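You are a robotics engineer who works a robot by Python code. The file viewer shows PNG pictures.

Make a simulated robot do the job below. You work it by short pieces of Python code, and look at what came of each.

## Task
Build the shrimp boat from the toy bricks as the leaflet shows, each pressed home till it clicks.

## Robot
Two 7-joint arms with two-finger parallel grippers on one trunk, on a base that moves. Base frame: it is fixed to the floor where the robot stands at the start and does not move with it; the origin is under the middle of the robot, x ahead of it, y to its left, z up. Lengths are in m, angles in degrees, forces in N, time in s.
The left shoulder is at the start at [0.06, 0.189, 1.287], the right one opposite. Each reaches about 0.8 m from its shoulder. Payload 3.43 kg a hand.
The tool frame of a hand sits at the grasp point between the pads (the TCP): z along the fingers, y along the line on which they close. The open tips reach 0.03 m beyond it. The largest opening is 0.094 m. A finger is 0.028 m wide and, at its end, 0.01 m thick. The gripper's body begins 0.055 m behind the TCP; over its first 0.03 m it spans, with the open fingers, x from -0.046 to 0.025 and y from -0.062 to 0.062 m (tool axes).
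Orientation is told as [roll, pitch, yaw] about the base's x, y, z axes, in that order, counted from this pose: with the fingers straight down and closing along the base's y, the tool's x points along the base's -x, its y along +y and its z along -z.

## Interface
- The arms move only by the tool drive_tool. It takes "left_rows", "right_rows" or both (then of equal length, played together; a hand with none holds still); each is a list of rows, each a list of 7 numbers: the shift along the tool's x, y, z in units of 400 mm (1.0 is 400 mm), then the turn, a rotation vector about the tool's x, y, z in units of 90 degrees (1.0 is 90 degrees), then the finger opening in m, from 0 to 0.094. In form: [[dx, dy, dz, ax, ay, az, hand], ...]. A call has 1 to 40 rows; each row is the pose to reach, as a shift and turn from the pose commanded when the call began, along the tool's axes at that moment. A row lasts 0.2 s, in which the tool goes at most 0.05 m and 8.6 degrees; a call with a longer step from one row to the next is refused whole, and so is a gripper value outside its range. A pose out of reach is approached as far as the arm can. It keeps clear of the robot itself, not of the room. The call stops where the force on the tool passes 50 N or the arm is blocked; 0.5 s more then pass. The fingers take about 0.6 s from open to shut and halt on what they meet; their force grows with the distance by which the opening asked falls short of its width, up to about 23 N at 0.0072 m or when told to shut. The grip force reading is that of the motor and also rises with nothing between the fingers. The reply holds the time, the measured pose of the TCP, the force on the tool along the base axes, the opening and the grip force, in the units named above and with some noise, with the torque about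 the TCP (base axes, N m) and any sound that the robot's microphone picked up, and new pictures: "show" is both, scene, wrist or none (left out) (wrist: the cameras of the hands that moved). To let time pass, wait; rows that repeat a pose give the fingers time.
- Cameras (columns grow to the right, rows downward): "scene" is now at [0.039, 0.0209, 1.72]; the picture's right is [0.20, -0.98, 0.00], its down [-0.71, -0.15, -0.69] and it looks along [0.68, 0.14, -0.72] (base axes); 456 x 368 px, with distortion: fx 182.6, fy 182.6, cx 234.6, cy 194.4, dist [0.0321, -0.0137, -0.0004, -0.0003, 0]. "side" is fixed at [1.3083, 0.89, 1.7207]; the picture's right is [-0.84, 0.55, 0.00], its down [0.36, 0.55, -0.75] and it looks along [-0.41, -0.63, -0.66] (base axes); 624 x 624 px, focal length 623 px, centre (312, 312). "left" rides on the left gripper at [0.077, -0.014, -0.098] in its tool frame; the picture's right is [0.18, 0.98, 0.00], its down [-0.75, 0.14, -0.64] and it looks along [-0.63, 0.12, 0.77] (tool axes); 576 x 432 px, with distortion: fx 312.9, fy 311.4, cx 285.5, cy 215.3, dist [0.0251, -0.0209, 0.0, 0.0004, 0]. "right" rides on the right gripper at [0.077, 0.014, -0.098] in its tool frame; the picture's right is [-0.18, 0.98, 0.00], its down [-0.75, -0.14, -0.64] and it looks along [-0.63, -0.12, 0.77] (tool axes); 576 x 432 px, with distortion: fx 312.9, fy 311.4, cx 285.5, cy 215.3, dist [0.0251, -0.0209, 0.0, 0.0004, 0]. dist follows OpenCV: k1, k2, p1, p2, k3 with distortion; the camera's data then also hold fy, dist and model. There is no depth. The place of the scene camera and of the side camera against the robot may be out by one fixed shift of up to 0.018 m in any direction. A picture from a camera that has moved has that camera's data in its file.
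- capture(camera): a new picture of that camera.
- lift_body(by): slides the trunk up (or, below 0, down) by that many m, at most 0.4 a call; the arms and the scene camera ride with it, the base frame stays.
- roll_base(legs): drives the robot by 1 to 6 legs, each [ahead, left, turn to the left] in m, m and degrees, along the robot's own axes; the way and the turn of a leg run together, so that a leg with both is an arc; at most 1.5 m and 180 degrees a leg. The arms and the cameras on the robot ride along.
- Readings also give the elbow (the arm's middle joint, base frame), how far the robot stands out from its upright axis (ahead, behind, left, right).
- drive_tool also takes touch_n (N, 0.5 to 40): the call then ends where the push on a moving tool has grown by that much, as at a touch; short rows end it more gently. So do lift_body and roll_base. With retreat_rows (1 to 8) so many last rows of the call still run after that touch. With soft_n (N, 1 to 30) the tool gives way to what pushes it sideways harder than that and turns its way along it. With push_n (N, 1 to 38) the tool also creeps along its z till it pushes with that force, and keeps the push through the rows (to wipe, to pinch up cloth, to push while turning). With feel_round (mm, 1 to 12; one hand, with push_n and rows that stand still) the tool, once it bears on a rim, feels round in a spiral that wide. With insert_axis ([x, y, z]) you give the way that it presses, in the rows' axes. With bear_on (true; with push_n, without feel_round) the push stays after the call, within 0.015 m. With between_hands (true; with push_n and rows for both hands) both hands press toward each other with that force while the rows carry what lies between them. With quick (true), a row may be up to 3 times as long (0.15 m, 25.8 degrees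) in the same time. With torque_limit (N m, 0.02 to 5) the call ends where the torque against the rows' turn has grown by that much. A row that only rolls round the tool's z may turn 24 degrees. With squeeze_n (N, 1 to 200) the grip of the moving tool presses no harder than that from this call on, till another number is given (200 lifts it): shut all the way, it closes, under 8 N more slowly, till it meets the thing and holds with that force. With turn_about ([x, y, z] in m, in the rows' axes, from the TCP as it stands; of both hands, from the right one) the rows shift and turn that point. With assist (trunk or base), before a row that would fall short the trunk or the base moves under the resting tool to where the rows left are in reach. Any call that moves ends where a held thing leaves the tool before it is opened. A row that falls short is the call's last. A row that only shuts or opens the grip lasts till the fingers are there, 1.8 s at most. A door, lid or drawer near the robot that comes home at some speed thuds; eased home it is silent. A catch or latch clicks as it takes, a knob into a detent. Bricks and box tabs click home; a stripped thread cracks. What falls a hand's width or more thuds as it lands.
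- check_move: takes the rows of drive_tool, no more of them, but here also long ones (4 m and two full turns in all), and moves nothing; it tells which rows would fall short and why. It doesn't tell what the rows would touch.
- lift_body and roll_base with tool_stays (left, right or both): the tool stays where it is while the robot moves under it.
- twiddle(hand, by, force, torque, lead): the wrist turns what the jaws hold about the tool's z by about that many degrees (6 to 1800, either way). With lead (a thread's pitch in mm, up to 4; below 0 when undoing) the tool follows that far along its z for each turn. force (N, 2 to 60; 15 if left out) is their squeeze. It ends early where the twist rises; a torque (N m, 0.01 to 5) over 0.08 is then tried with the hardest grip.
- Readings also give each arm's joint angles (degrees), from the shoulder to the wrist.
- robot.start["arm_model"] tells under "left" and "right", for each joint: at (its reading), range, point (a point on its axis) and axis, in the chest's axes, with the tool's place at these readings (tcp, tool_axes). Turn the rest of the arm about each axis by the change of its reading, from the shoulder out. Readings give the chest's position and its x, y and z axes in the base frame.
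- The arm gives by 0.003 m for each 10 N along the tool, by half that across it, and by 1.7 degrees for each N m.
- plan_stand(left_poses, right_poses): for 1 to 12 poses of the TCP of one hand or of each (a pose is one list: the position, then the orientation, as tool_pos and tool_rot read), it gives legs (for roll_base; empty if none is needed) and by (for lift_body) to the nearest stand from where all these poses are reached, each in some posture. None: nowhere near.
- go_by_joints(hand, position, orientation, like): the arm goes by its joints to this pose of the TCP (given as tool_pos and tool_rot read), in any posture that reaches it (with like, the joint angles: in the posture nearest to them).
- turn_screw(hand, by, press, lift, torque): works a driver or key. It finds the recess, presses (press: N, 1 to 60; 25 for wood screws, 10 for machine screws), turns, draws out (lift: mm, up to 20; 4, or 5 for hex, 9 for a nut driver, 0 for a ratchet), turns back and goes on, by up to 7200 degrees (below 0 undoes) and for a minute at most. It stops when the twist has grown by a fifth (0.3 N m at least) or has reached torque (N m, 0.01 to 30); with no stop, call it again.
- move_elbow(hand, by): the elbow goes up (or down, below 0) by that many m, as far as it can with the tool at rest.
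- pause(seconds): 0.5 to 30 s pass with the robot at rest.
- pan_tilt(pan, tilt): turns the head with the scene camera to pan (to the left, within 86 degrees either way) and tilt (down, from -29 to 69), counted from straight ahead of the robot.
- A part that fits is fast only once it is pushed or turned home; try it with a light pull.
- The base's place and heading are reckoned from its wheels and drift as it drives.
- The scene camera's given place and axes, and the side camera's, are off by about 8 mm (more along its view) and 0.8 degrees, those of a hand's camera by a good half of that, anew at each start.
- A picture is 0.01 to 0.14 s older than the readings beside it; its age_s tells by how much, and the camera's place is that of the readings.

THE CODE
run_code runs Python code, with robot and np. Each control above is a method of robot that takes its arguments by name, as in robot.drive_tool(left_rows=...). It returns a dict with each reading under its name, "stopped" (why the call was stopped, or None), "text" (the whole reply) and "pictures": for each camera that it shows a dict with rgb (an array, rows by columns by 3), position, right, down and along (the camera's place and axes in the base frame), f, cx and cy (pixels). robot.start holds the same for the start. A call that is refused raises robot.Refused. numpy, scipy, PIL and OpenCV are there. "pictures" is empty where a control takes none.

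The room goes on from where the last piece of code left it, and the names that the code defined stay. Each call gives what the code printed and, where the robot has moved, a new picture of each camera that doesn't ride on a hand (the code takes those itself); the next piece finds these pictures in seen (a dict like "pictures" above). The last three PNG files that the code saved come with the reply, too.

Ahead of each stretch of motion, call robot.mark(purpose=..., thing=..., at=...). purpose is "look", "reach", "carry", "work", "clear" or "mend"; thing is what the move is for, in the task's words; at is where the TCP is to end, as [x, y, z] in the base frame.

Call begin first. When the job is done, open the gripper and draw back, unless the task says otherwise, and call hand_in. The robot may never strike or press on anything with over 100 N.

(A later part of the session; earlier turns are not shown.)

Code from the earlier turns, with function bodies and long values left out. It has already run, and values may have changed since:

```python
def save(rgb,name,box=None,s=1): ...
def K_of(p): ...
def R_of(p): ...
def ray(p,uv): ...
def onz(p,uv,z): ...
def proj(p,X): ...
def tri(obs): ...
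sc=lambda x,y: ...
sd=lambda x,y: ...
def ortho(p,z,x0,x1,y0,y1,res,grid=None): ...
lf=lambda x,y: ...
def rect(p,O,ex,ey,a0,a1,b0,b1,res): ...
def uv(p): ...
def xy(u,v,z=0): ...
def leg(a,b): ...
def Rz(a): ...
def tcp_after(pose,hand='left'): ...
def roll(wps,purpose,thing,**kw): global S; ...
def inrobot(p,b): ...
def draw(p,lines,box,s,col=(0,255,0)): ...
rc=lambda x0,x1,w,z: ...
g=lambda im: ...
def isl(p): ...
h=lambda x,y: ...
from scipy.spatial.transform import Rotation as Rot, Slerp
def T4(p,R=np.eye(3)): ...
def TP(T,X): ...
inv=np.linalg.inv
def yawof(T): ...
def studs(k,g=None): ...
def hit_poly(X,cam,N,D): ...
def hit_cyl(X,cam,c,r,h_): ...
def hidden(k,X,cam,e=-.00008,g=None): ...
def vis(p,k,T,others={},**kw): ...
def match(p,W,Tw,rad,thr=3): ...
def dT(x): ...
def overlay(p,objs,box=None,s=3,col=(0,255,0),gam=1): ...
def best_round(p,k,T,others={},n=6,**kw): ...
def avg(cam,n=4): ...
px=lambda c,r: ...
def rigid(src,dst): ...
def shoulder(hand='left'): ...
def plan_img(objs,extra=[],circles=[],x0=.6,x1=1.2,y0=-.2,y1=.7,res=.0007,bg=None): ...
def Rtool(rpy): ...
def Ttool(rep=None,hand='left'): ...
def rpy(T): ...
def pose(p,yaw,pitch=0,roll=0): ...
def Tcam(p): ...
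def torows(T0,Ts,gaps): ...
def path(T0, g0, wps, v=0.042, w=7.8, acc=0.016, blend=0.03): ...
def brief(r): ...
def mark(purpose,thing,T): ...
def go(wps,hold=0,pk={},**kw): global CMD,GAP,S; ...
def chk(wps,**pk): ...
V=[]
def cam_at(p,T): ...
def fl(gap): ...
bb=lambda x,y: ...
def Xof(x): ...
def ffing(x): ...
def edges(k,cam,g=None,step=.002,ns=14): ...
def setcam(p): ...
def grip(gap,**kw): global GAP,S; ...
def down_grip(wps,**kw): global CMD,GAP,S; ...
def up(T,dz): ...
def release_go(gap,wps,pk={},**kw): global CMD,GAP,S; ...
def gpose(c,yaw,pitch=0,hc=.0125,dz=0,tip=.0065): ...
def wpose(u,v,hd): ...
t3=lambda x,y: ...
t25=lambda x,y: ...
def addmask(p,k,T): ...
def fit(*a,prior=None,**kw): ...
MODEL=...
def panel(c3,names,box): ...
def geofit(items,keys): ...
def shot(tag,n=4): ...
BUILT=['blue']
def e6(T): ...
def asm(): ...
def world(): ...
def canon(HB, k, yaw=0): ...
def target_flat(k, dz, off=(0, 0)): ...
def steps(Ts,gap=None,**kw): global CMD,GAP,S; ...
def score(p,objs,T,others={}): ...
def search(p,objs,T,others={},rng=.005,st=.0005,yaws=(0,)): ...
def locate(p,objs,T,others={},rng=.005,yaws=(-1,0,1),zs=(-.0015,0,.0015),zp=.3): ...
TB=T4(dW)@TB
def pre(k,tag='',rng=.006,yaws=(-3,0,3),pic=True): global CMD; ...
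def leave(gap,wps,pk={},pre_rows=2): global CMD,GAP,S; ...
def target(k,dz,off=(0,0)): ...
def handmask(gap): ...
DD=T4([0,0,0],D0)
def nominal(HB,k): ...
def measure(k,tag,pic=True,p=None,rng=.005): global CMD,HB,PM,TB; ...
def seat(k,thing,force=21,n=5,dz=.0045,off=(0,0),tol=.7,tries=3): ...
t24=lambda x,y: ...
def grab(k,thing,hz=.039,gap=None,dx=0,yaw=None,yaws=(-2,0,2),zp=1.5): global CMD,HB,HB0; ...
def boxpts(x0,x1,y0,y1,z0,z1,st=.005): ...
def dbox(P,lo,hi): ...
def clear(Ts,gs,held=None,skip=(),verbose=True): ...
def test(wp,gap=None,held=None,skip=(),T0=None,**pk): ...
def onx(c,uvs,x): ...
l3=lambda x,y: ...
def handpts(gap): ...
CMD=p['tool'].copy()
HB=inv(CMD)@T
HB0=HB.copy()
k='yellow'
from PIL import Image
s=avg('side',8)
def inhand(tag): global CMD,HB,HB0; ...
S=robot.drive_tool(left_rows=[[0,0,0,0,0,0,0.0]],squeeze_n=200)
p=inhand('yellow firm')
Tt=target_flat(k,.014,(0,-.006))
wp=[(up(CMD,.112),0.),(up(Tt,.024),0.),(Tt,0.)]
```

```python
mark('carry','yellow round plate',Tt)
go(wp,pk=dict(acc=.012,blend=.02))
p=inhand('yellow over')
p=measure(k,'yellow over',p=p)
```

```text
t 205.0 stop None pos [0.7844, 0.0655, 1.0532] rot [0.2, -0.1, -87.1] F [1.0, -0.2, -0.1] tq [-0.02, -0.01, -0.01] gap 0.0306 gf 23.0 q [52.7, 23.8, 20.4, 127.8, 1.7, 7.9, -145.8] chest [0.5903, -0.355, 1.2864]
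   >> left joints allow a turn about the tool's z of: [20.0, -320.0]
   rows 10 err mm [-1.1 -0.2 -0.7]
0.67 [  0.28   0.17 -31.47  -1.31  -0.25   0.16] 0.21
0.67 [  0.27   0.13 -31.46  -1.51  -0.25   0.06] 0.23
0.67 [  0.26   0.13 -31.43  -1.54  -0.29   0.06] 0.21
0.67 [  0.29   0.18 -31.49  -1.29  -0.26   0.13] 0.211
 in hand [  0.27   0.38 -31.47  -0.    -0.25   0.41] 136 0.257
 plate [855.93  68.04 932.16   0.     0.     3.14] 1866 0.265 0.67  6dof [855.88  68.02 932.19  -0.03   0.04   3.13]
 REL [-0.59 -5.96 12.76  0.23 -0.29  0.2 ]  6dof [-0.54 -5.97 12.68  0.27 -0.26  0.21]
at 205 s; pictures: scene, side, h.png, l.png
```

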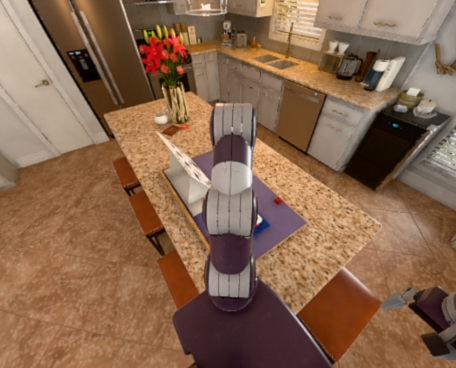

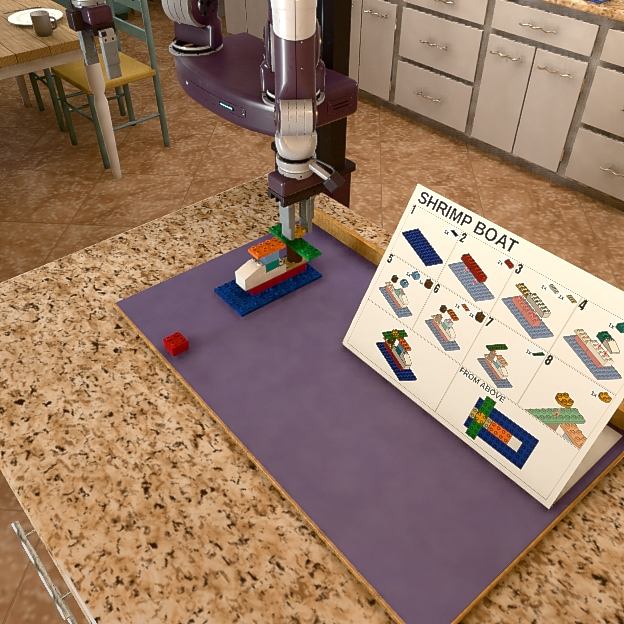

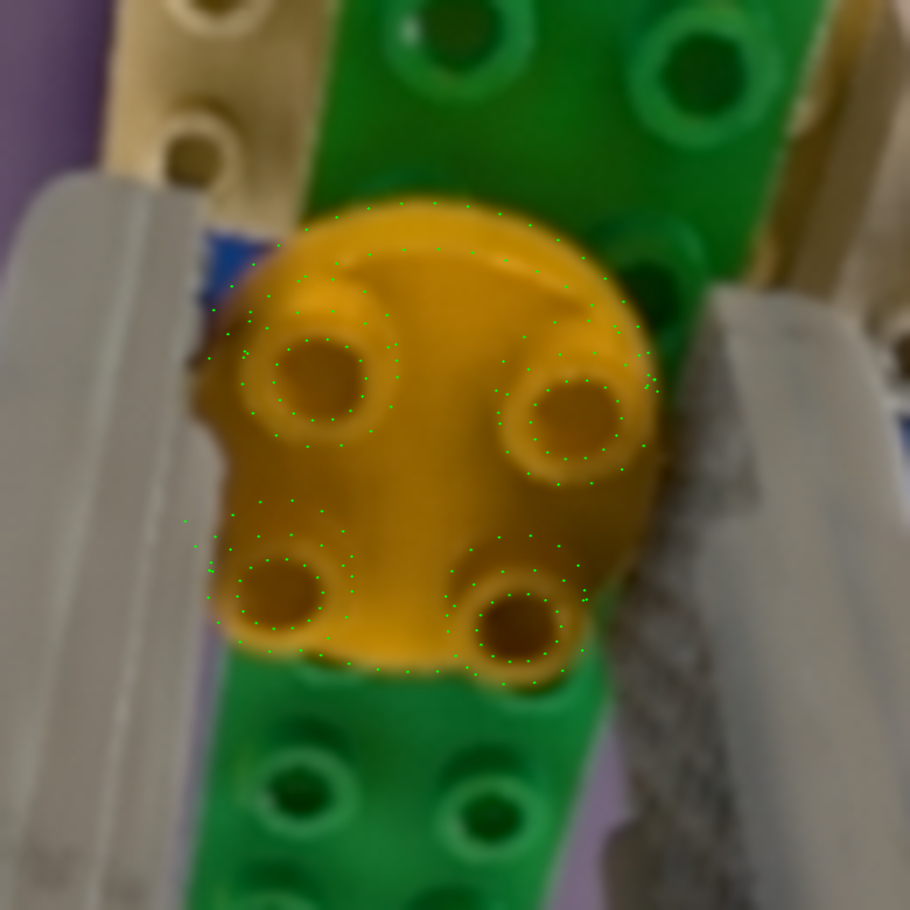

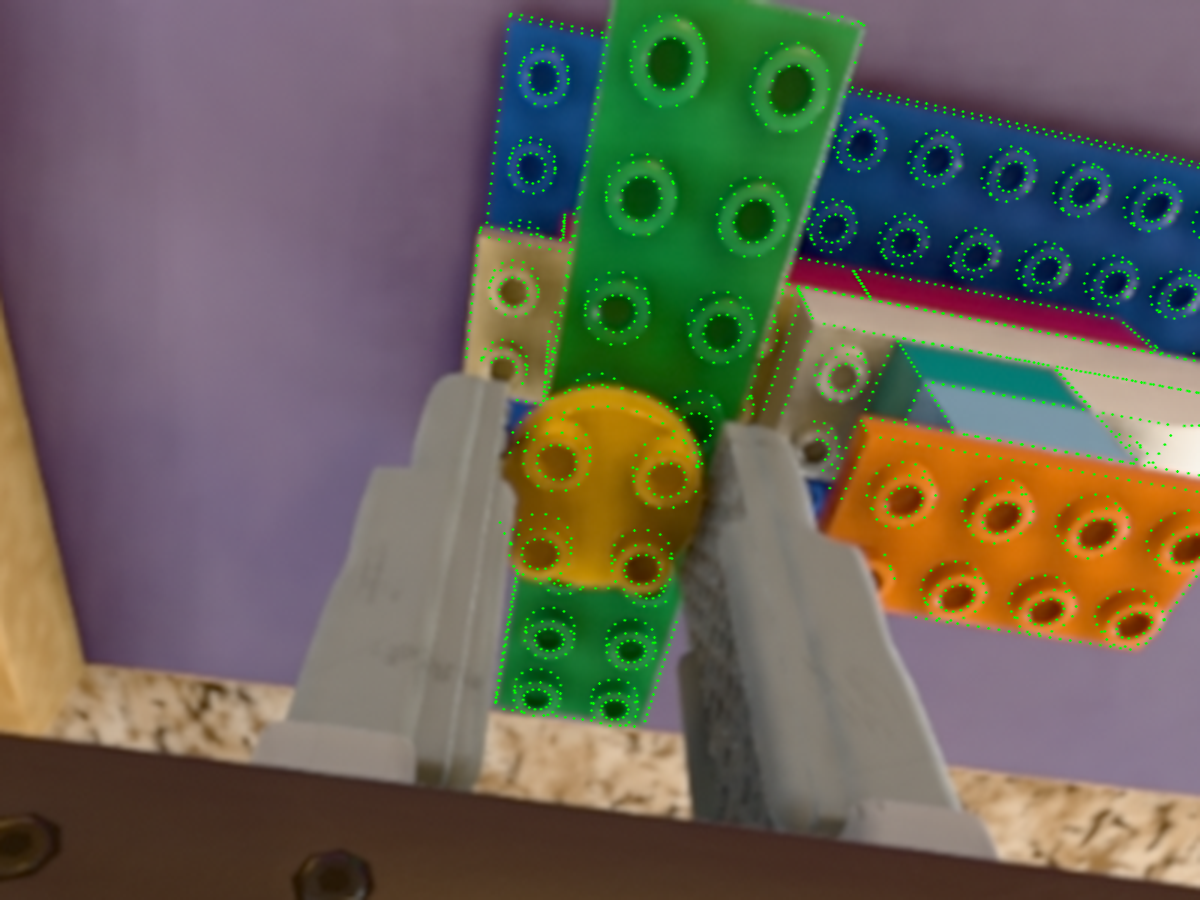

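```python
mark('carry','yellow round plate',target_flat(k,.005))
steps([target_flat(k,.0095,(0,-.001)),target_flat(k,.0065),target_flat(k,.005)])
p=measure(k,'yellow low',pic=False,rng=.003)
p=seat(k,'yellow round plate',force=23)
```

```text
t 205.9 stop None pos [0.7904, 0.0649, 1.0467] rot [0.2, -0.1, -87.6] F [0.4, -0.7, 0.7] tq [0.01, -0.01, 0.03] gap 0.0306 gf 22.9 q [51.5, 25.0, 20.8, 126.9, 1.8, 7.2, -145.2] chest [0.5903, -0.3549, 1.2864]
   >> left joints allow a turn about the tool's z of: [30.0, -320.0]
 in hand [  0.25   0.39 -31.47  -0.    -0.25   0.41] 130 0.245
 plate [856.25  68.03 932.07   0.     0.     3.04] 1766 0.268 0.68  6dof [856.24  67.96 932.17  -0.13   0.01   3.07]
 REL [ 0.89 -0.09  6.72  0.28 -0.37 -0.22]  6dof [ 0.98 -0.1   6.61  0.3  -0.23 -0.24]
t 206.6 stop None pos [0.7906, 0.0657, 1.0436] rot [0.3, -0.3, -87.1] F [-0.1, -0.2, -0.2] tq [0.02, 0.01, -0.02] gap 0.0306 gf 22.8 q [51.8, 25.6, 20.9, 126.4, 2.0, 7.1, -145.1] chest [0.5903, -0.3548, 1.2864]
   >> left joints allow a turn about the tool's z of: [30.0, -320.0]
 in hand [  0.21   0.38 -31.47  -0.    -0.25   0.42] 132 0.236
 plate [855.75  67.75 931.04   0.     0.     3.05] 1786 0.266 0.68  6dof [855.75  67.66 931.1   -0.13   0.     3.07]
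 REL [-0.68 -0.57  4.06  0.22 -0.46  0.29]  6dof [-0.61 -0.57  4.    0.22 -0.33  0.27]
t 208.0 stop None pos [0.7901, 0.0657, 1.0412] rot [0.5, 0.1, -87.2] F [-1.5, 1.6, 19.5] tq [0.01, -0.09, 0.0] gap 0.0307 gf 23.5 q [51.9, 26.1, 21.5, 125.8, 3.3, 6.2, -146.6] chest [0.5901, -0.3566, 1.2856]
   >> left_mean force: [-1.35, 1.1, 16.41]
   >> left joints allow a turn about the tool's z of: [30.0, -330.0]
 in hand [  0.72  -0.02 -31.47   0.    -0.25   0.14] 121 0.572
 plate [856.12  67.58 931.36   0.     0.     3.1 ] 1793 0.271 0.66  6dof [856.09  67.53 931.42  -0.08   0.02   3.11]
 REL [-0.48 -1.34  1.21  0.5  -0.17 -0.03]  6dof [-0.42 -1.34  1.12  0.53 -0.09 -0.04]
at 208 s; pictures: scene, side, l.png
```

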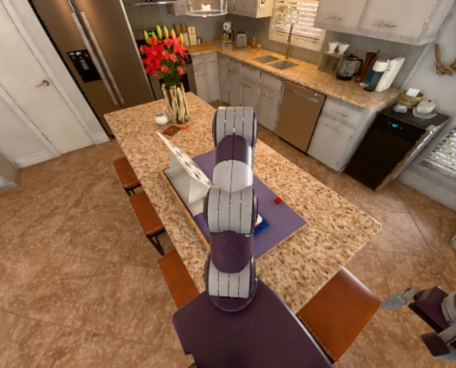

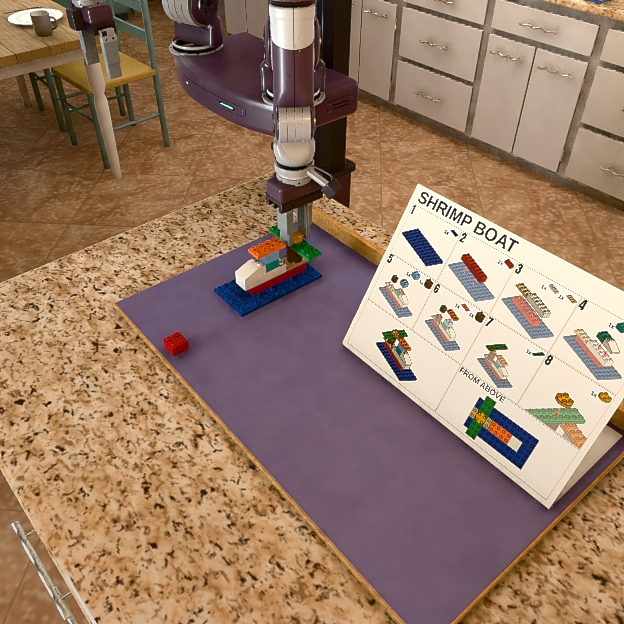

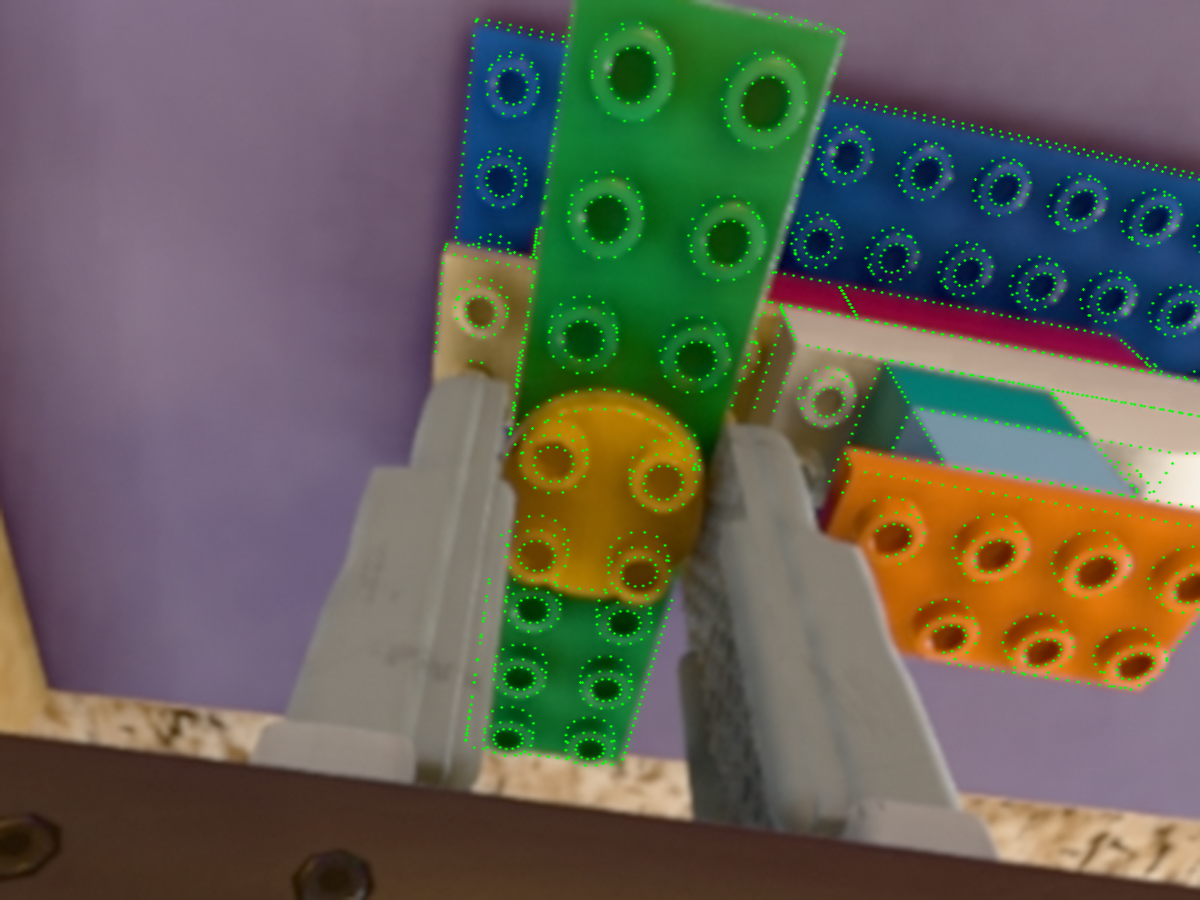

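```python
print(S['text'])
def rel6(tag):
    global HB,HB0,CMD,TB
    p=shot(tag,n=8);CMD=p['tool'].copy();res=[]
    for z in (-.0315,-.030,-.0285,-.027):
        for ro in (-6,-3,0,3):
            T0=p['tool']@DD@T4([.0005+(z+.0315)*-.55,-.0001,z],Rot.from_euler('xyz',[ro,0,0],degrees=True).as_matrix())
            Th=fit(p,k,T0,dof=range(6),rads=(3,2,1.5,1.2),prior=np.array([.3,.3,.3,.3,.3,.3]));res.append((score(p,k,Th,{}),Th,fit.info['mad']))
    res.sort(key=lambda a:-a[0])
    Th=res[0][1];HB=inv(p['tool'])@Th;HB0=HB.copy()
    TB=locate(addmask(p,k,Th),asm(),TB,rng=.003)
    for s_,T_,m in res[:4]: print(round(s_,2),'hand',e6(DD@inv(p['tool'])@T_),m,'REL',e6(inv(TB@MODEL[k])@T_))
    print('plate',e6(TB))
    save(overlay(p,{k:Th},(230,100,360,230),7,gam=.7),'h.png');return p
p=rel6('yellow pressed1')
```

```text
time: 208.0
left_tool_pos: [0.7901, 0.0657, 1.0412]
left_tool_rot: [0.5, 0.1, -87.2]
left_contact_force: [-1.5, 1.6, 19.5]
left_mean force: [-1.35, 1.1, 16.41]
left_torque: [0.01, -0.09, 0.0]
left_finger_gap: 0.0307
left_finger_force: 23.5
left_joint angles: [51.9, 26.1, 21.5, 125.8, 3.3, 6.2, -146.6]
left_elbow: [0.751, 0.0114, 1.5096]
right_tool_pos: [0.9266, -0.4463, 1.2384]
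right_tool_rot: [-0.1, 0.0, 4.3]
right_contact_force: [0.4, -0.9, -0.3]
right_mean force: [-0.22, 0.09, -0.04]
right_torque: [-0.01, 0.0, -0.02]
right_finger_gap: 0.0939
right_finger_force: 0.1
right_joint angles: [-15.3, 0.6, 6.6, 124.9, 0.0, 48.0, 15.3]
right_elbow: [0.718, -0.5214, 1.6006]
left joints allow a turn about the tool's z of: [30.0, -330.0]
trunk travel left (down, up): [-0.858, 0.132]
robot x, y, heading: [0.5909, -0.3582, 4.5]
stands out: [0.379, 0.251, 0.51, 0.27]
chest position: [0.5901, -0.3566, 1.2856]
chest axes: [[0.9971, 0.0761, 0.0004], [-0.0761, 0.9971, 0.0004], [-0.0004, -0.0004, 1.0]]
head pan, tilt: [55.0, 49.9]
0.73 hand [  0.22   0.42 -29.26   3.98  -4.75   0.1 ] 0.166 REL [-0.97 -0.9   3.42  4.48 -4.67 -0.1 ]
0.73 hand [  0.29   0.44 -29.42   4.01  -4.63   0.16] 0.154 REL [-0.9  -0.88  3.26  4.52 -4.56 -0.04]
0.73 hand [  0.22   0.39 -29.25   3.75  -4.79   0.02] 0.159 REL [-0.97 -0.94  3.42  4.26 -4.71 -0.18]
0.73 hand [  0.28   0.42 -29.36   3.86  -4.76   0.08] 0.152 REL [-0.91 -0.91  3.32  4.36 -4.68 -0.12]
plate [856.12  67.58 931.36   0.     0.     3.1 ]
at 208 s; pictures: h.png
```

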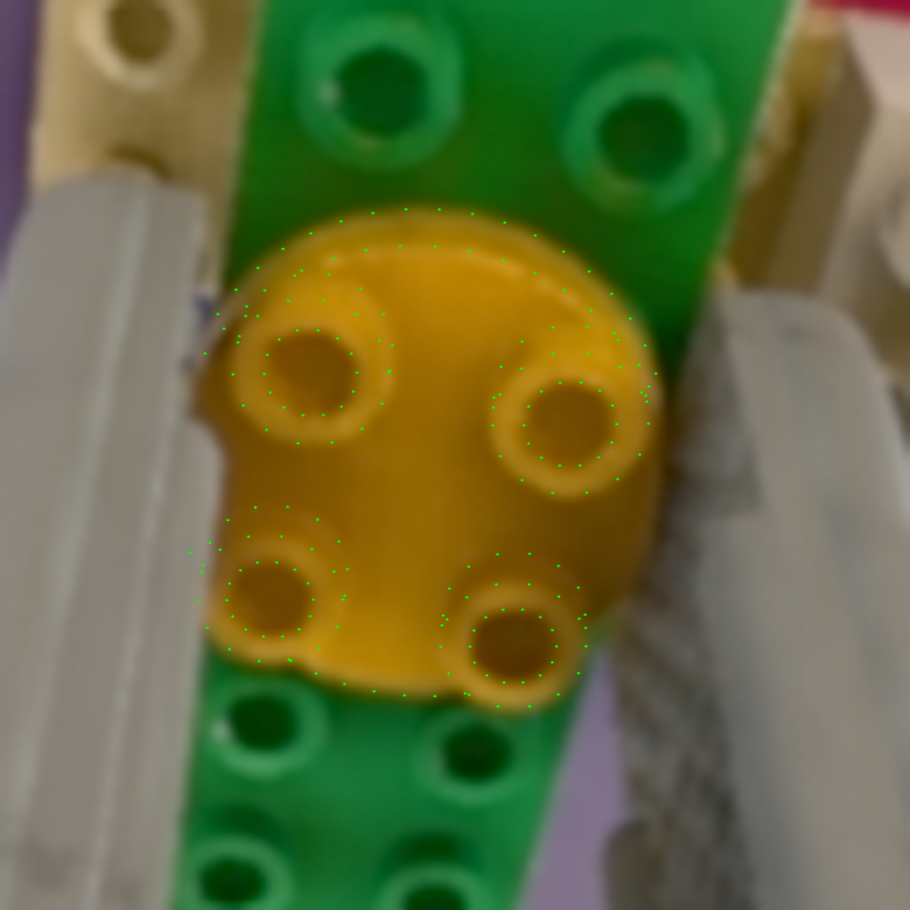

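```python
F=S['left_contact_force'][2];C=T4([F*.00003,F*.00003,-F*.00042])@CMD
T1=up(CMD,.0012);T2=target_flat(k,.0048,(.0002,.0002))
mark('mend','yellow round plate',T2)
S=robot.drive_tool(left_rows=torows(C,[T1,T2],[0.,0.]));brief(S)
p=rel6('yellow shifted')
```

```text
t 208.7 stop None pos [0.7898, 0.0655, 1.0443] rot [0.2, -0.1, -87.2] F [-0.5, 0.3, -0.1] tq [0.02, -0.01, -0.02] gap 0.0307 gf 22.6 q [51.6, 25.5, 21.2, 126.4, 1.9, 6.9, -145.0] chest [0.5903, -0.3552, 1.2861]
   >> left joints allow a turn about the tool's z of: [30.0, -320.0]
   >> heard: pop
0.69 hand [  0.3    0.32 -29.2    3.62  -5.21  -0.22] 0.192 REL [ 0.43 -0.55  5.2   3.82 -5.3  -0.23]
0.69 hand [  0.29   0.33 -29.16   3.66  -5.21  -0.18] 0.194 REL [ 0.42 -0.54  5.24  3.86 -5.31 -0.19]
0.69 hand [  0.38   0.38 -29.34   3.8   -5.17  -0.11] 0.197 REL [ 0.51 -0.5   5.06  4.   -5.27 -0.13]
0.68 hand [  0.33   0.32 -29.22   3.55  -5.22  -0.25] 0.205 REL [ 0.45 -0.56  5.17  3.75 -5.32 -0.26]
plate [855.11  67.49 931.53   0.     0.     2.86]
at 209 s; pictures: scene, side, h.png
```

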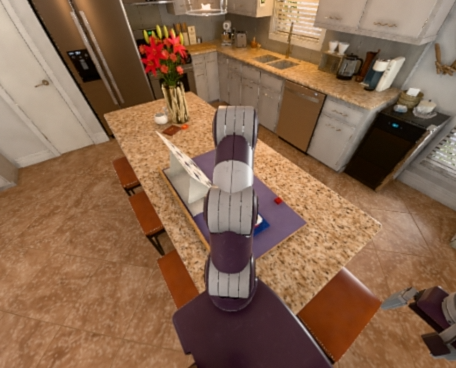

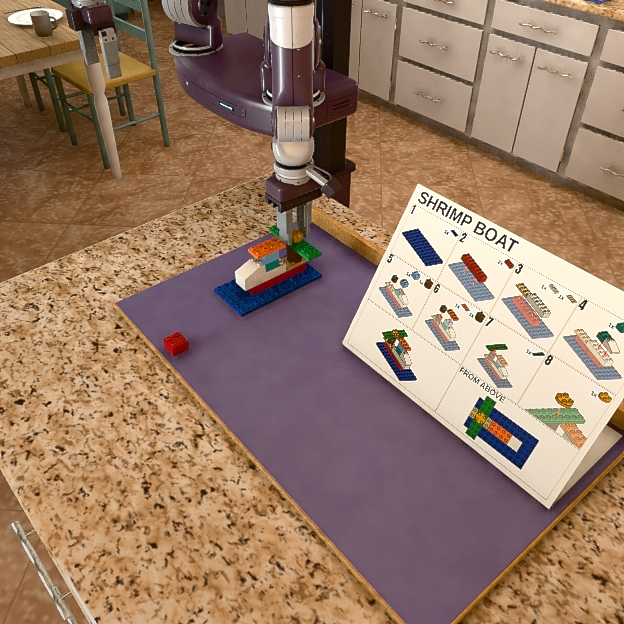

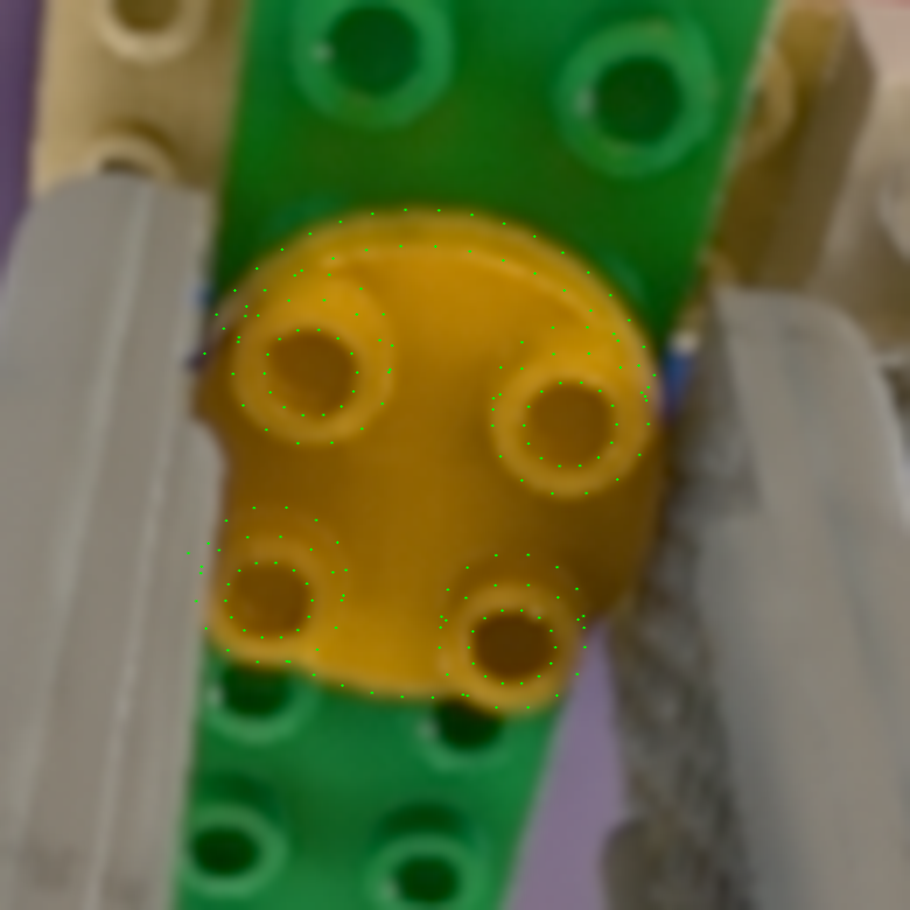

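```python
pm=addmask(p,k,p['tool']@HB)
Wd={j:TB@MODEL[j] for j in BUILT}
for j in BUILT:
    try:
        T=fit(pm,j,Wd[j],{a:b for a,b in Wd.items() if a!=j},dof=range(6),rads=(3,2,1.5,1.2));print(j,e6(inv(Wd[j])@T),fit.info['n'],fit.info['mad'])
    except Exception as e: print(j,e)
save(overlay(p,{**Wd,k:p['tool']@HB},(90,0,490,300),3,gam=.75),'l.png')
for v in V:
    if 'rel' in v: print(v['tag'],v['rel'],v['S']['left_contact_force'],[l for l in v['S']['text'].split('\n') if 'heard' in l])
```

```text
blue [ 0.2  -0.25  0.27 -0.87 -0.01  0.04] 674 0.224
redB [-0.38 -0.   -0.31  0.13 -0.39  0.2 ] 32 0.116
redA [-0.37  0.16 -0.14  0.23 -0.7   0.21] 62 0.093
white [ 1.24 -0.97 -2.75 -0.23 -0.18  0.58] 88 0.207
tan [ 0.04 -0.14 -0.33  0.49  0.   -0.12] 76 0.143
teal [-0.1  -0.03 -0.03 -0.18  0.02 -0.19] 24 0.076
slope [-2.49  1.46  3.11  0.73 -0.52  0.16] 54 0.151
lblue [-0.   -0.24  0.   -1.16 -0.02 -0.37] 18 0.098
brownB [ 0.07  0.25 -0.1  -0.01  0.14 -0.  ] 5 0.068
orange [ 0.66 -0.33 -0.77  0.1  -0.3  -0.16] 252 0.202
brownA need at least one array to concatenate
green [-0.45 -0.37  0.27  0.46 -0.34 -0.04] 350 0.213
redB pressed [-0.18 -0.13  1.39 -0.26 -0.06 -0.  ] [0.6, -0.4, 2.7] []
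redB regrip [-0.25 -0.13  1.47 -0.09 -0.09  0.08] [-0.3, -1.4, 0.8] []
redB pressed2 [-0.2  -0.1   0.51 -0.04 -0.1   0.05] [0.3, 0.5, 24.8] ['heard: click']
redA hover [-1.46 -3.37 32.3  -0.18 -0.23  0.12] [-0.2, -0.1, -0.5] []
redA low [ 0.94  0.28  6.49 -0.24 -0.25  0.15] [0.1, -0.2, 0.1] []
redA seat [-0.23 -0.18  4.17 -0.2  -0.13 -0.24] [-1.8, 0.2, 4.0] []
redA pressed [-0.04 -0.09  0.27 -0.05 -0.19 -0.03] [-1.7, 0.2, 24.4] ['heard: click']
white hover [ 0.55 -0.02 12.16 -0.19  0.14  0.24] [0.3, -0.1, 0.1] []
white seat [ 0.45  1.27  4.38 -0.08 -0.04  0.26] [1.0, 1.8, 3.8] []
white seat [-0.13 -0.18  3.66 -0.08  0.04 -0.06] [0.1, 2.2, 3.5] []
white pressed [-0.15 -0.15  0.54  0.09 -0.28 -0.03] [0.2, 0.9, 24.2] []
white pressed2 [-0.13 -0.09  0.14  0.08  0.02  0.  ] [1.1, 0.5, 30.0] ['heard: click']
tan hover [-9.79 -1.45  8.59  1.09 -0.13 -0.01] [-0.2, -0.2, 0.8] []
tan low [-0.45  0.37  6.4   1.17 -0.06 -0.03] [-0.7, 0.1, -0.1] []
tan seat [ 0.17  0.17  5.06  1.11  0.02 -0.12] [-1.0, -0.6, 0.5] []
tan pressed [-0.16  0.08  0.31  0.72 -0.04 -0.01] [0.3, 0.2, 22.8] ['heard: click']
teal hover [ 0.81 -0.56 12.47 -0.07 -0.15  0.24] [0.4, -0.1, -0.1] []
teal seat [ 0.02  0.63  3.22  0.06  0.03 -0.47] [-0.2, 0.2, 0.5] []
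teal pressed [ 0.66  0.31 -1.41  0.1   0.3  -0.26] [0.3, -1.9, 17.8] ['heard: click']
slope hover [ 7.22  0.94 10.11 -0.05 -0.44  0.05] [-0.1, 1.0, -0.4] []
slope low [ 0.56 -0.74  4.89 -0.1  -0.47  0.55] [-0.4, -0.6, -0.6] []
slope seat [-0.02 -0.41  4.53 -0.1  -0.45  0.45] [1.3, -0.6, 0.0] []
slope pressed [ 0.21  0.23 -0.6   0.22 -0.52  0.67] [1.9, 0.4, 20.4] []
slope pressed2 [ 0.82  0.21 -1.16  0.28 -0.58  0.35] [0.8, 0.1, 24.8] ['heard: click']
lblue hover [-2.34 -0.09 10.08  0.11 -0.02  0.15] [0.1, 0.5, -0.5] []
lblue seat [ 1.6   0.14  5.26  0.12 -0.06  0.19] [-0.7, 0.7, -0.4] []
lblue seat [-0.42 -0.95  4.42  0.11 -0.1   0.17] [0.3, -0.2, -0.1] []
lblue seat [-0.17  0.08  4.92  0.04 -0.07 -0.34] [0.6, -0.1, 0.5] []
lblue pressed [ 0.27  0.19 -0.64  0.29 -0.07 -0.31] [-2.0, -1.1, 19.7] ['heard: click']
brownB hover [ 0.87 -0.44 10.9   0.32  0.2   0.52] [0.6, 0.2, 0.2] []
brownB seat [-0.61  0.28  5.07  0.23  0.22 -0.02] [0.0, 0.9, 0.8] []
brownB pressed [ 0.03  0.18 -0.07  0.36  0.1  -0.07] [-1.4, 0.2, 20.3] ['heard: click']
orange hover [-0.    1.12  8.6   0.98  0.1   0.06] [-1.1, 0.2, -0.1] []
orange seat [-0.54 -0.21  5.28  0.99  0.11  0.1 ] [0.0, -0.2, -0.2] []
orange pressed [-0.07  0.    1.03  1.44 -0.1  -0.09] [-1.7, 1.2, 20.5] []
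orange pressed2 [-0.1   0.06  0.36  0.49 -0.11 -0.24] [-2.1, 0.4, 25.9] []
orange pressed3 [-0.06  0.16 -0.15 -0.17  0.02 -0.34] [-1.1, 2.1, 28.6] ['heard: click']
brownA hover [ 1.81  2.33 14.53  0.04 -0.07  0.01] [0.5, 0.5, 0.2] []
brownA seat [-0.79 -2.5   4.07 -0.01 -0.23  0.14] [-0.8, -0.3, -0.3] []
brownA seat [-0.44 -0.12  4.08  0.1  -0.2   0.19] [0.5, -0.4, -0.1] []
brownA pressed [ 0.07  0.23 -0.32  0.25 -0.27  0.18] [2.1, 0.7, 22.5] ['heard: click']
green hover [ 1.51 -6.38 15.41 -0.11 -0.31  0.32] [-0.1, 1.0, -0.6] []
green low [ 0.26 -0.48  5.66 -0.1  -0.24 -0.1 ] [0.0, 0.4, -0.5] []
green pressed [ 0.03 -0.01 -0.16  0.12  0.01 -0.13] [-0.2, 1.2, 22.1] ['heard: click']
yellow over [-0.59 -5.96 12.76  0.23 -0.29  0.2 ] [1.0, -0.2, -0.1] []
yellow low [ 0.89 -0.09  6.72  0.28 -0.37 -0.22] [0.4, -0.7, 0.7] []
yellow seat [-0.68 -0.57  4.06  0.22 -0.46  0.29] [-0.1, -0.2, -0.2] []
yellow pressed [-0.48 -1.34  1.21  0.5  -0.17 -0.03] [-1.5, 1.6, 19.5] []
at 209 s; pictures: l.png
```

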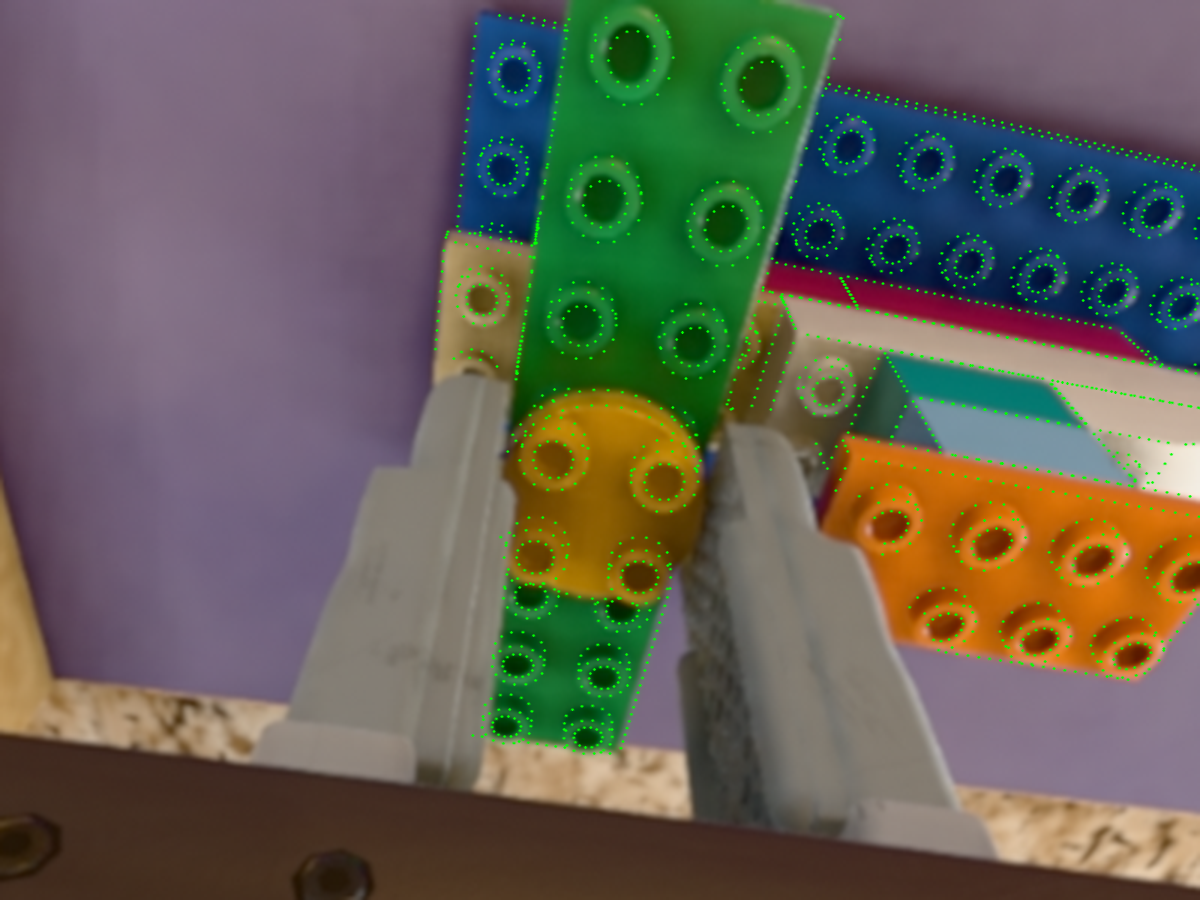

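```python
T2=target(k,.0052,(0,.0001))
r=test([(T2,0.)],held=k,acc=.012)
mark('mend','yellow round plate',T2)
Tm=T4((CMD[:3,3]+T2[:3,3])/2+[0,0,.0005],Rot.from_matrix([CMD[:3,:3],T2[:3,:3]]).mean().as_matrix())
steps([Tm,T2])
p=rel6('yellow levelled')
```

```text
clearance [('held', 'green', np.float64(-1.2), 0.0), ('finger', 'green', np.float64(-1.1), 1.0), ('finger', 'brownA', np.float64(4.1), 3.0), ('finger', 'orange', np.float64(4.9), 3.0), ('held', 'brownA', np.float64(4.9), 0.0), ('held', 'orange', np.float64(15.9), 3.0)] of 4
  every row is in reach
t 209.6 stop None pos [0.794, 0.0612, 1.0427] rot [-3.8, 5.4, -87.5] F [0.3, -0.8, 0.4] tq [0.05, 0.0, -0.04] gap 0.0307 gf 22.5 q [45.6, 14.0, 39.4, 116.5, -36.5, 10.8, -101.2] chest [0.5903, -0.3554, 1.2862]
   >> left joints allow a turn about the tool's z of: [120.0, -290.0]
0.65 hand [  0.35   0.36 -29.05   3.76  -5.53  -0.09] 0.2 REL [ 2.05  1.2   5.69 -0.07 -0.15 -0.03]
0.65 hand [  0.37   0.33 -29.06   3.57  -5.55  -0.1 ] 0.199 REL [ 2.06  1.17  5.67 -0.27 -0.17 -0.03]
0.65 hand [  0.36   0.34 -29.04   3.67  -5.52  -0.09] 0.201 REL [ 2.05  1.18  5.69 -0.17 -0.13 -0.03]
0.65 hand [  0.3    0.34 -28.98   3.71  -5.44  -0.06] 0.211 REL [ 2.    1.18  5.76 -0.12 -0.06 -0.  ]
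plate [855.23  68.15 931.39   0.     0.     2.94]
at 210 s; pictures: scene, side, h.png
```

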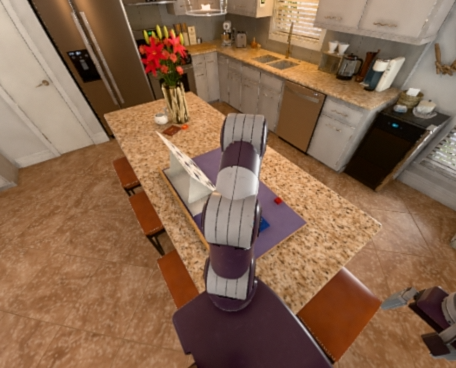

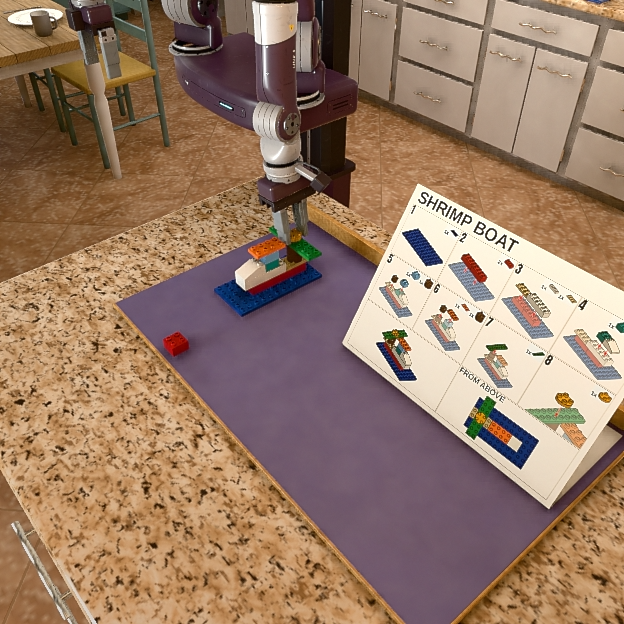

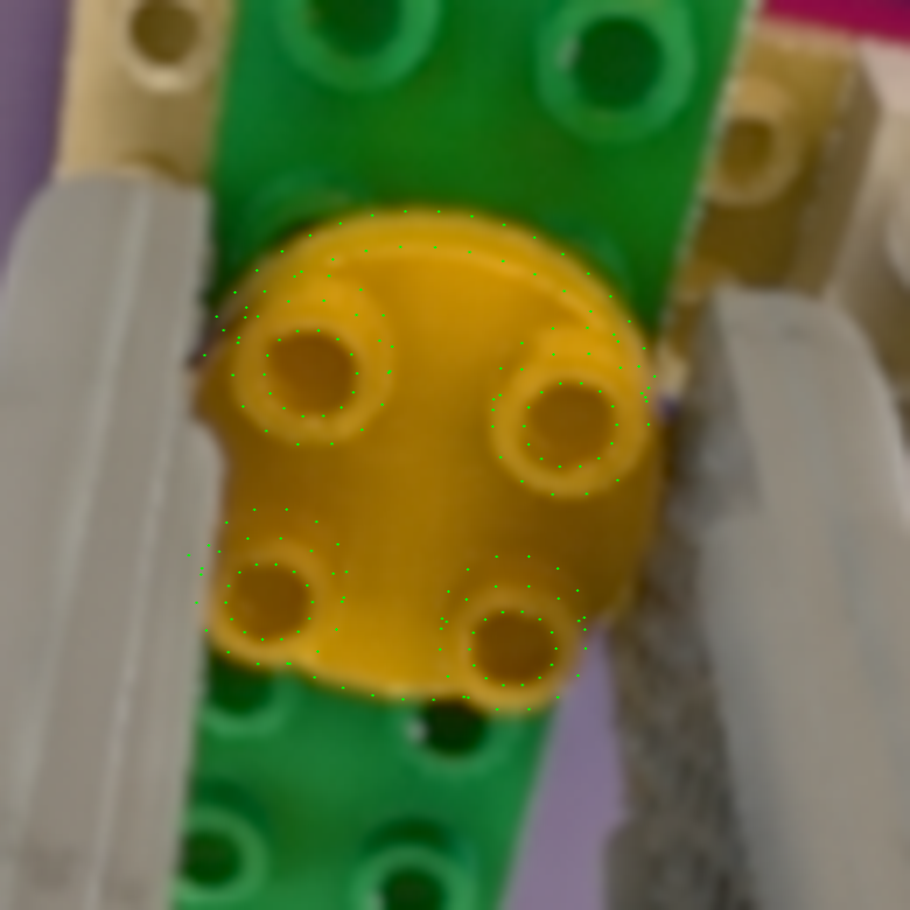

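```python
steps([target_flat(k,.0052),target_flat(k,.0043)])
p=rel6('yellow centred')
```

```text
t 210.5 stop None pos [0.791, 0.0645, 1.0417] rot [-3.8, 5.3, -87.4] F [0.8, -0.9, 0.3] tq [-0.01, 0.01, 0.0] gap 0.0307 gf 22.7 q [46.4, 14.3, 39.4, 116.3, -36.8, 10.6, -101.6] chest [0.5905, -0.3552, 1.2862]
   >> left joints allow a turn about the tool's z of: [120.0, -300.0]
0.68 hand [  0.22   0.35 -28.87   3.73  -5.5   -0.08] 0.199 REL [-1.18 -1.02  4.05 -0.03 -0.16  0.05]
0.68 hand [  0.19   0.35 -28.81   3.8   -5.49   0.01] 0.181 REL [-1.21 -1.01  4.11  0.05 -0.14  0.14]
0.68 hand [  0.26   0.36 -28.91   3.81  -5.61  -0.04] 0.192 REL [-1.14 -1.01  4.    0.05 -0.27  0.1 ]
0.68 hand [  0.14   0.31 -28.73   3.63  -5.53  -0.11] 0.182 REL [-1.25 -1.04  4.2  -0.13 -0.19  0.03]
plate [855.3   67.45 932.17   0.     0.     2.84]
at 211 s; pictures: scene, side, h.png
```

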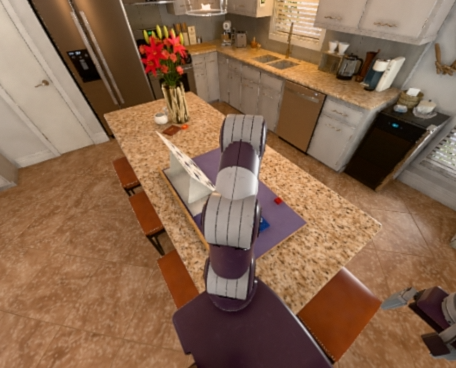

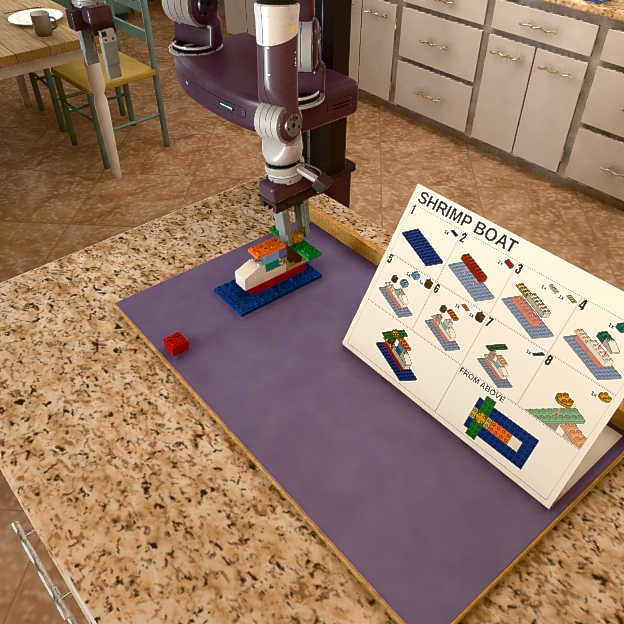

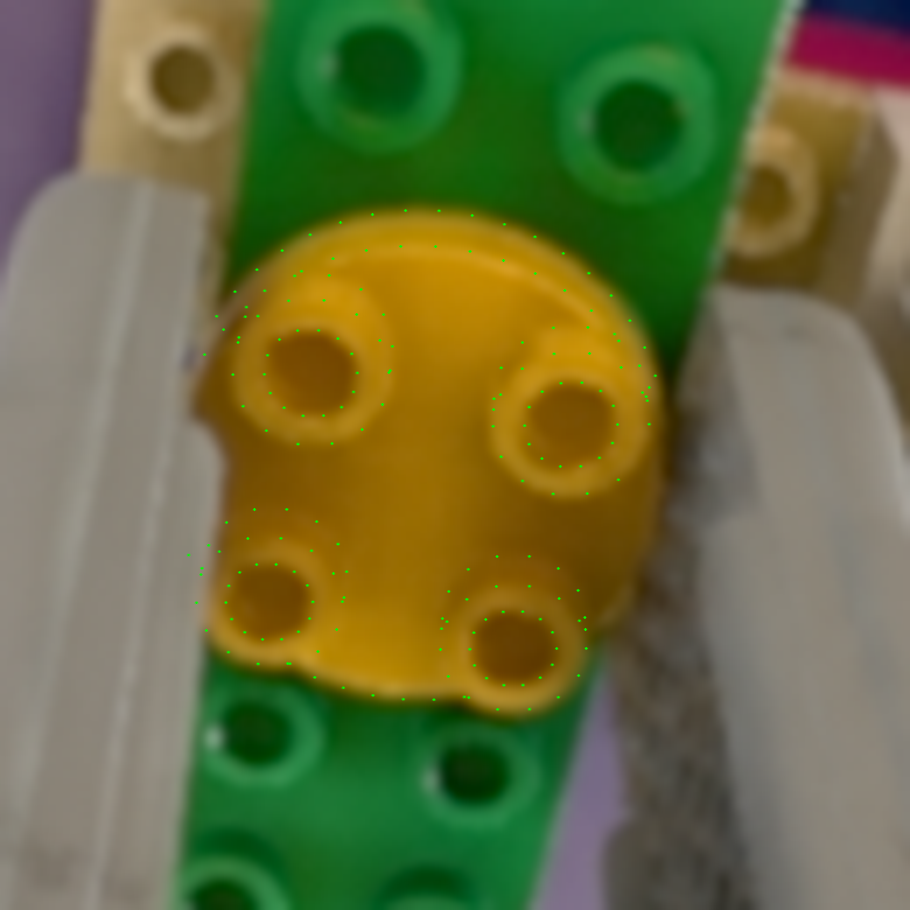

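```python
steps([target_flat(k,.0041,(-.0002,-.0001))])
p=rel6('yellow centred2')
```

```text
t 210.9 stop None pos [0.7914, 0.0647, 1.0415] rot [-3.7, 5.2, -87.4] F [-0.4, -1.1, 1.8] tq [0.0, 0.03, -0.04] gap 0.0307 gf 22.3 q [46.4, 14.6, 39.1, 116.3, -36.6, 10.6, -101.8] chest [0.5903, -0.3555, 1.2862]
   >> left joints allow a turn about the tool's z of: [120.0, -300.0]
0.69 hand [  0.28   0.36 -28.97   3.7   -5.51  -0.03] 0.176 REL [-0.51 -0.37  3.84 -0.02 -0.23  0.37]
0.69 hand [  0.21   0.34 -28.86   3.65  -5.45  -0.05] 0.193 REL [-0.57 -0.38  3.96 -0.07 -0.17  0.36]
0.69 hand [  0.33   0.39 -29.02   3.86  -5.59  -0.  ] 0.182 REL [-0.46 -0.34  3.79  0.14 -0.31  0.41]
0.69 hand [  0.27   0.38 -28.97   3.83  -5.38  -0.03] 0.174 REL [-0.52 -0.35  3.84  0.11 -0.1   0.37]
plate [855.11  67.85 932.04   0.     0.     2.55]
at 211 s; pictures: scene, side, h.png
```

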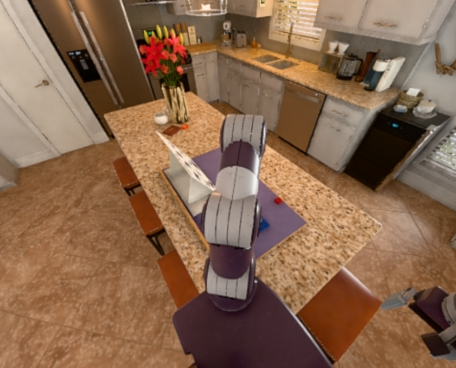

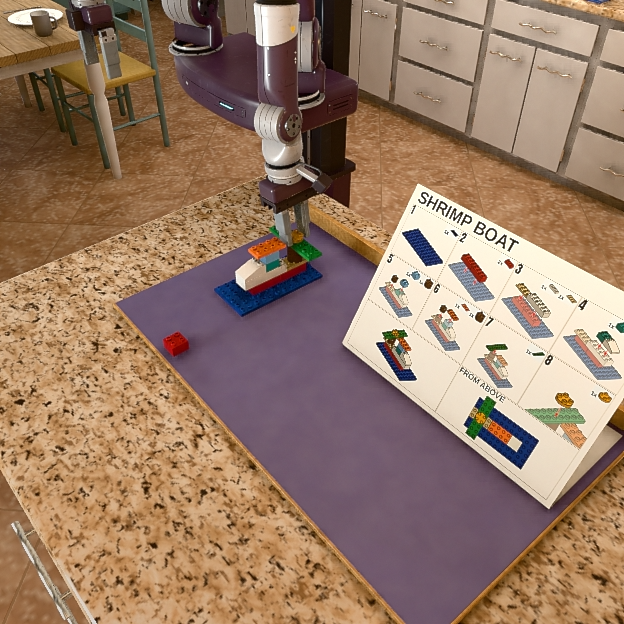

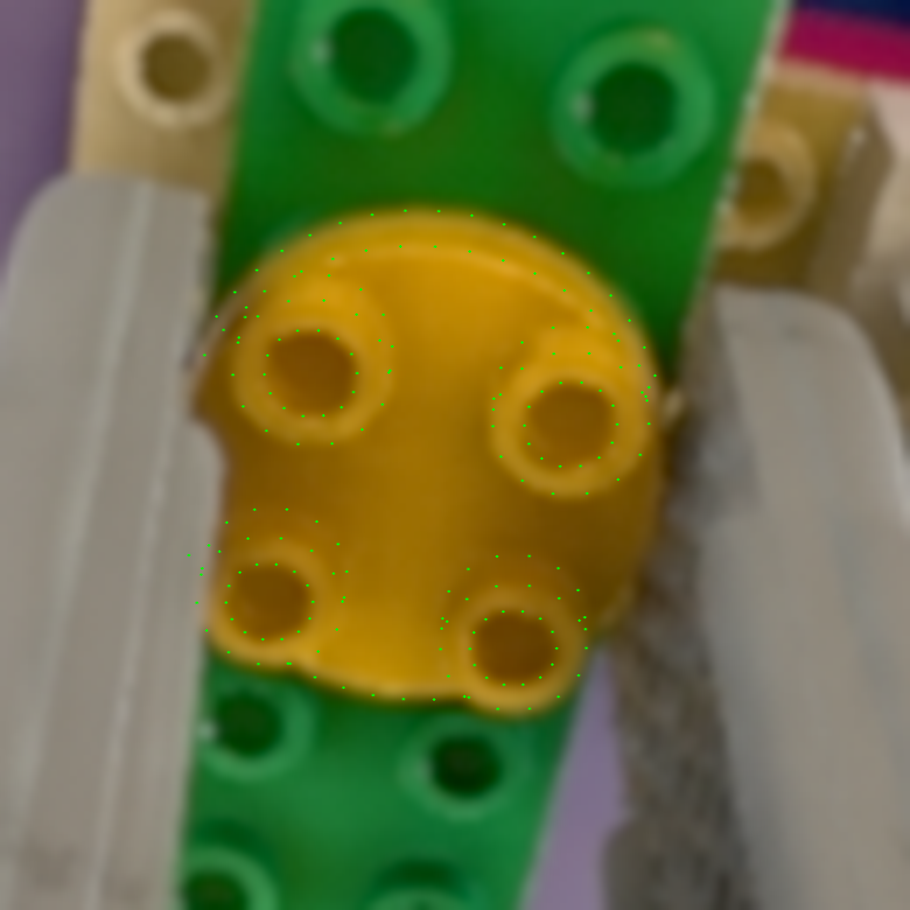

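```python
mark('work','yellow round plate',target_flat(k,0))
C0=CMD.copy()
Ts=[target_flat(k,z,(-.0002,-.0001)) for z in (.002,0,-.002,-.004)];CP=Ts[-1].copy()
steps(Ts)
p=rel6('yellow pressed2')
```

```text
t 212.0 stop None pos [0.7921, 0.0621, 1.0399] rot [-3.3, 5.6, -87.4] F [-0.9, 3.2, 16.4] tq [0.03, -0.09, -0.04] gap 0.0307 gf 22.3 q [46.1, 13.7, 41.0, 115.4, -38.1, 10.3, -100.1] chest [0.5902, -0.3557, 1.2875]
   >> left joints allow a turn about the tool's z of: [130.0, -300.0]
   >> heard: click
0.69 hand [  0.34   0.39 -29.07   3.87  -5.59  -0.02] 0.187 REL [0.24 0.04 2.94 0.49 0.03 0.26]
0.69 hand [  0.3    0.35 -29.01   3.66  -5.57  -0.08] 0.207 REL [0.2  0.01 3.01 0.27 0.05 0.19]
0.68 hand [  0.31   0.34 -29.01   3.68  -5.58  -0.07] 0.191 REL [0.21 0.   3.   0.29 0.03 0.2 ]
0.68 hand [  0.31   0.36 -29.03   3.75  -5.6   -0.03] 0.194 REL [0.21 0.01 2.99 0.37 0.01 0.25]
plate [855.81  67.58 931.16   0.     0.     2.73]
at 212 s; pictures: scene, side, h.png
```

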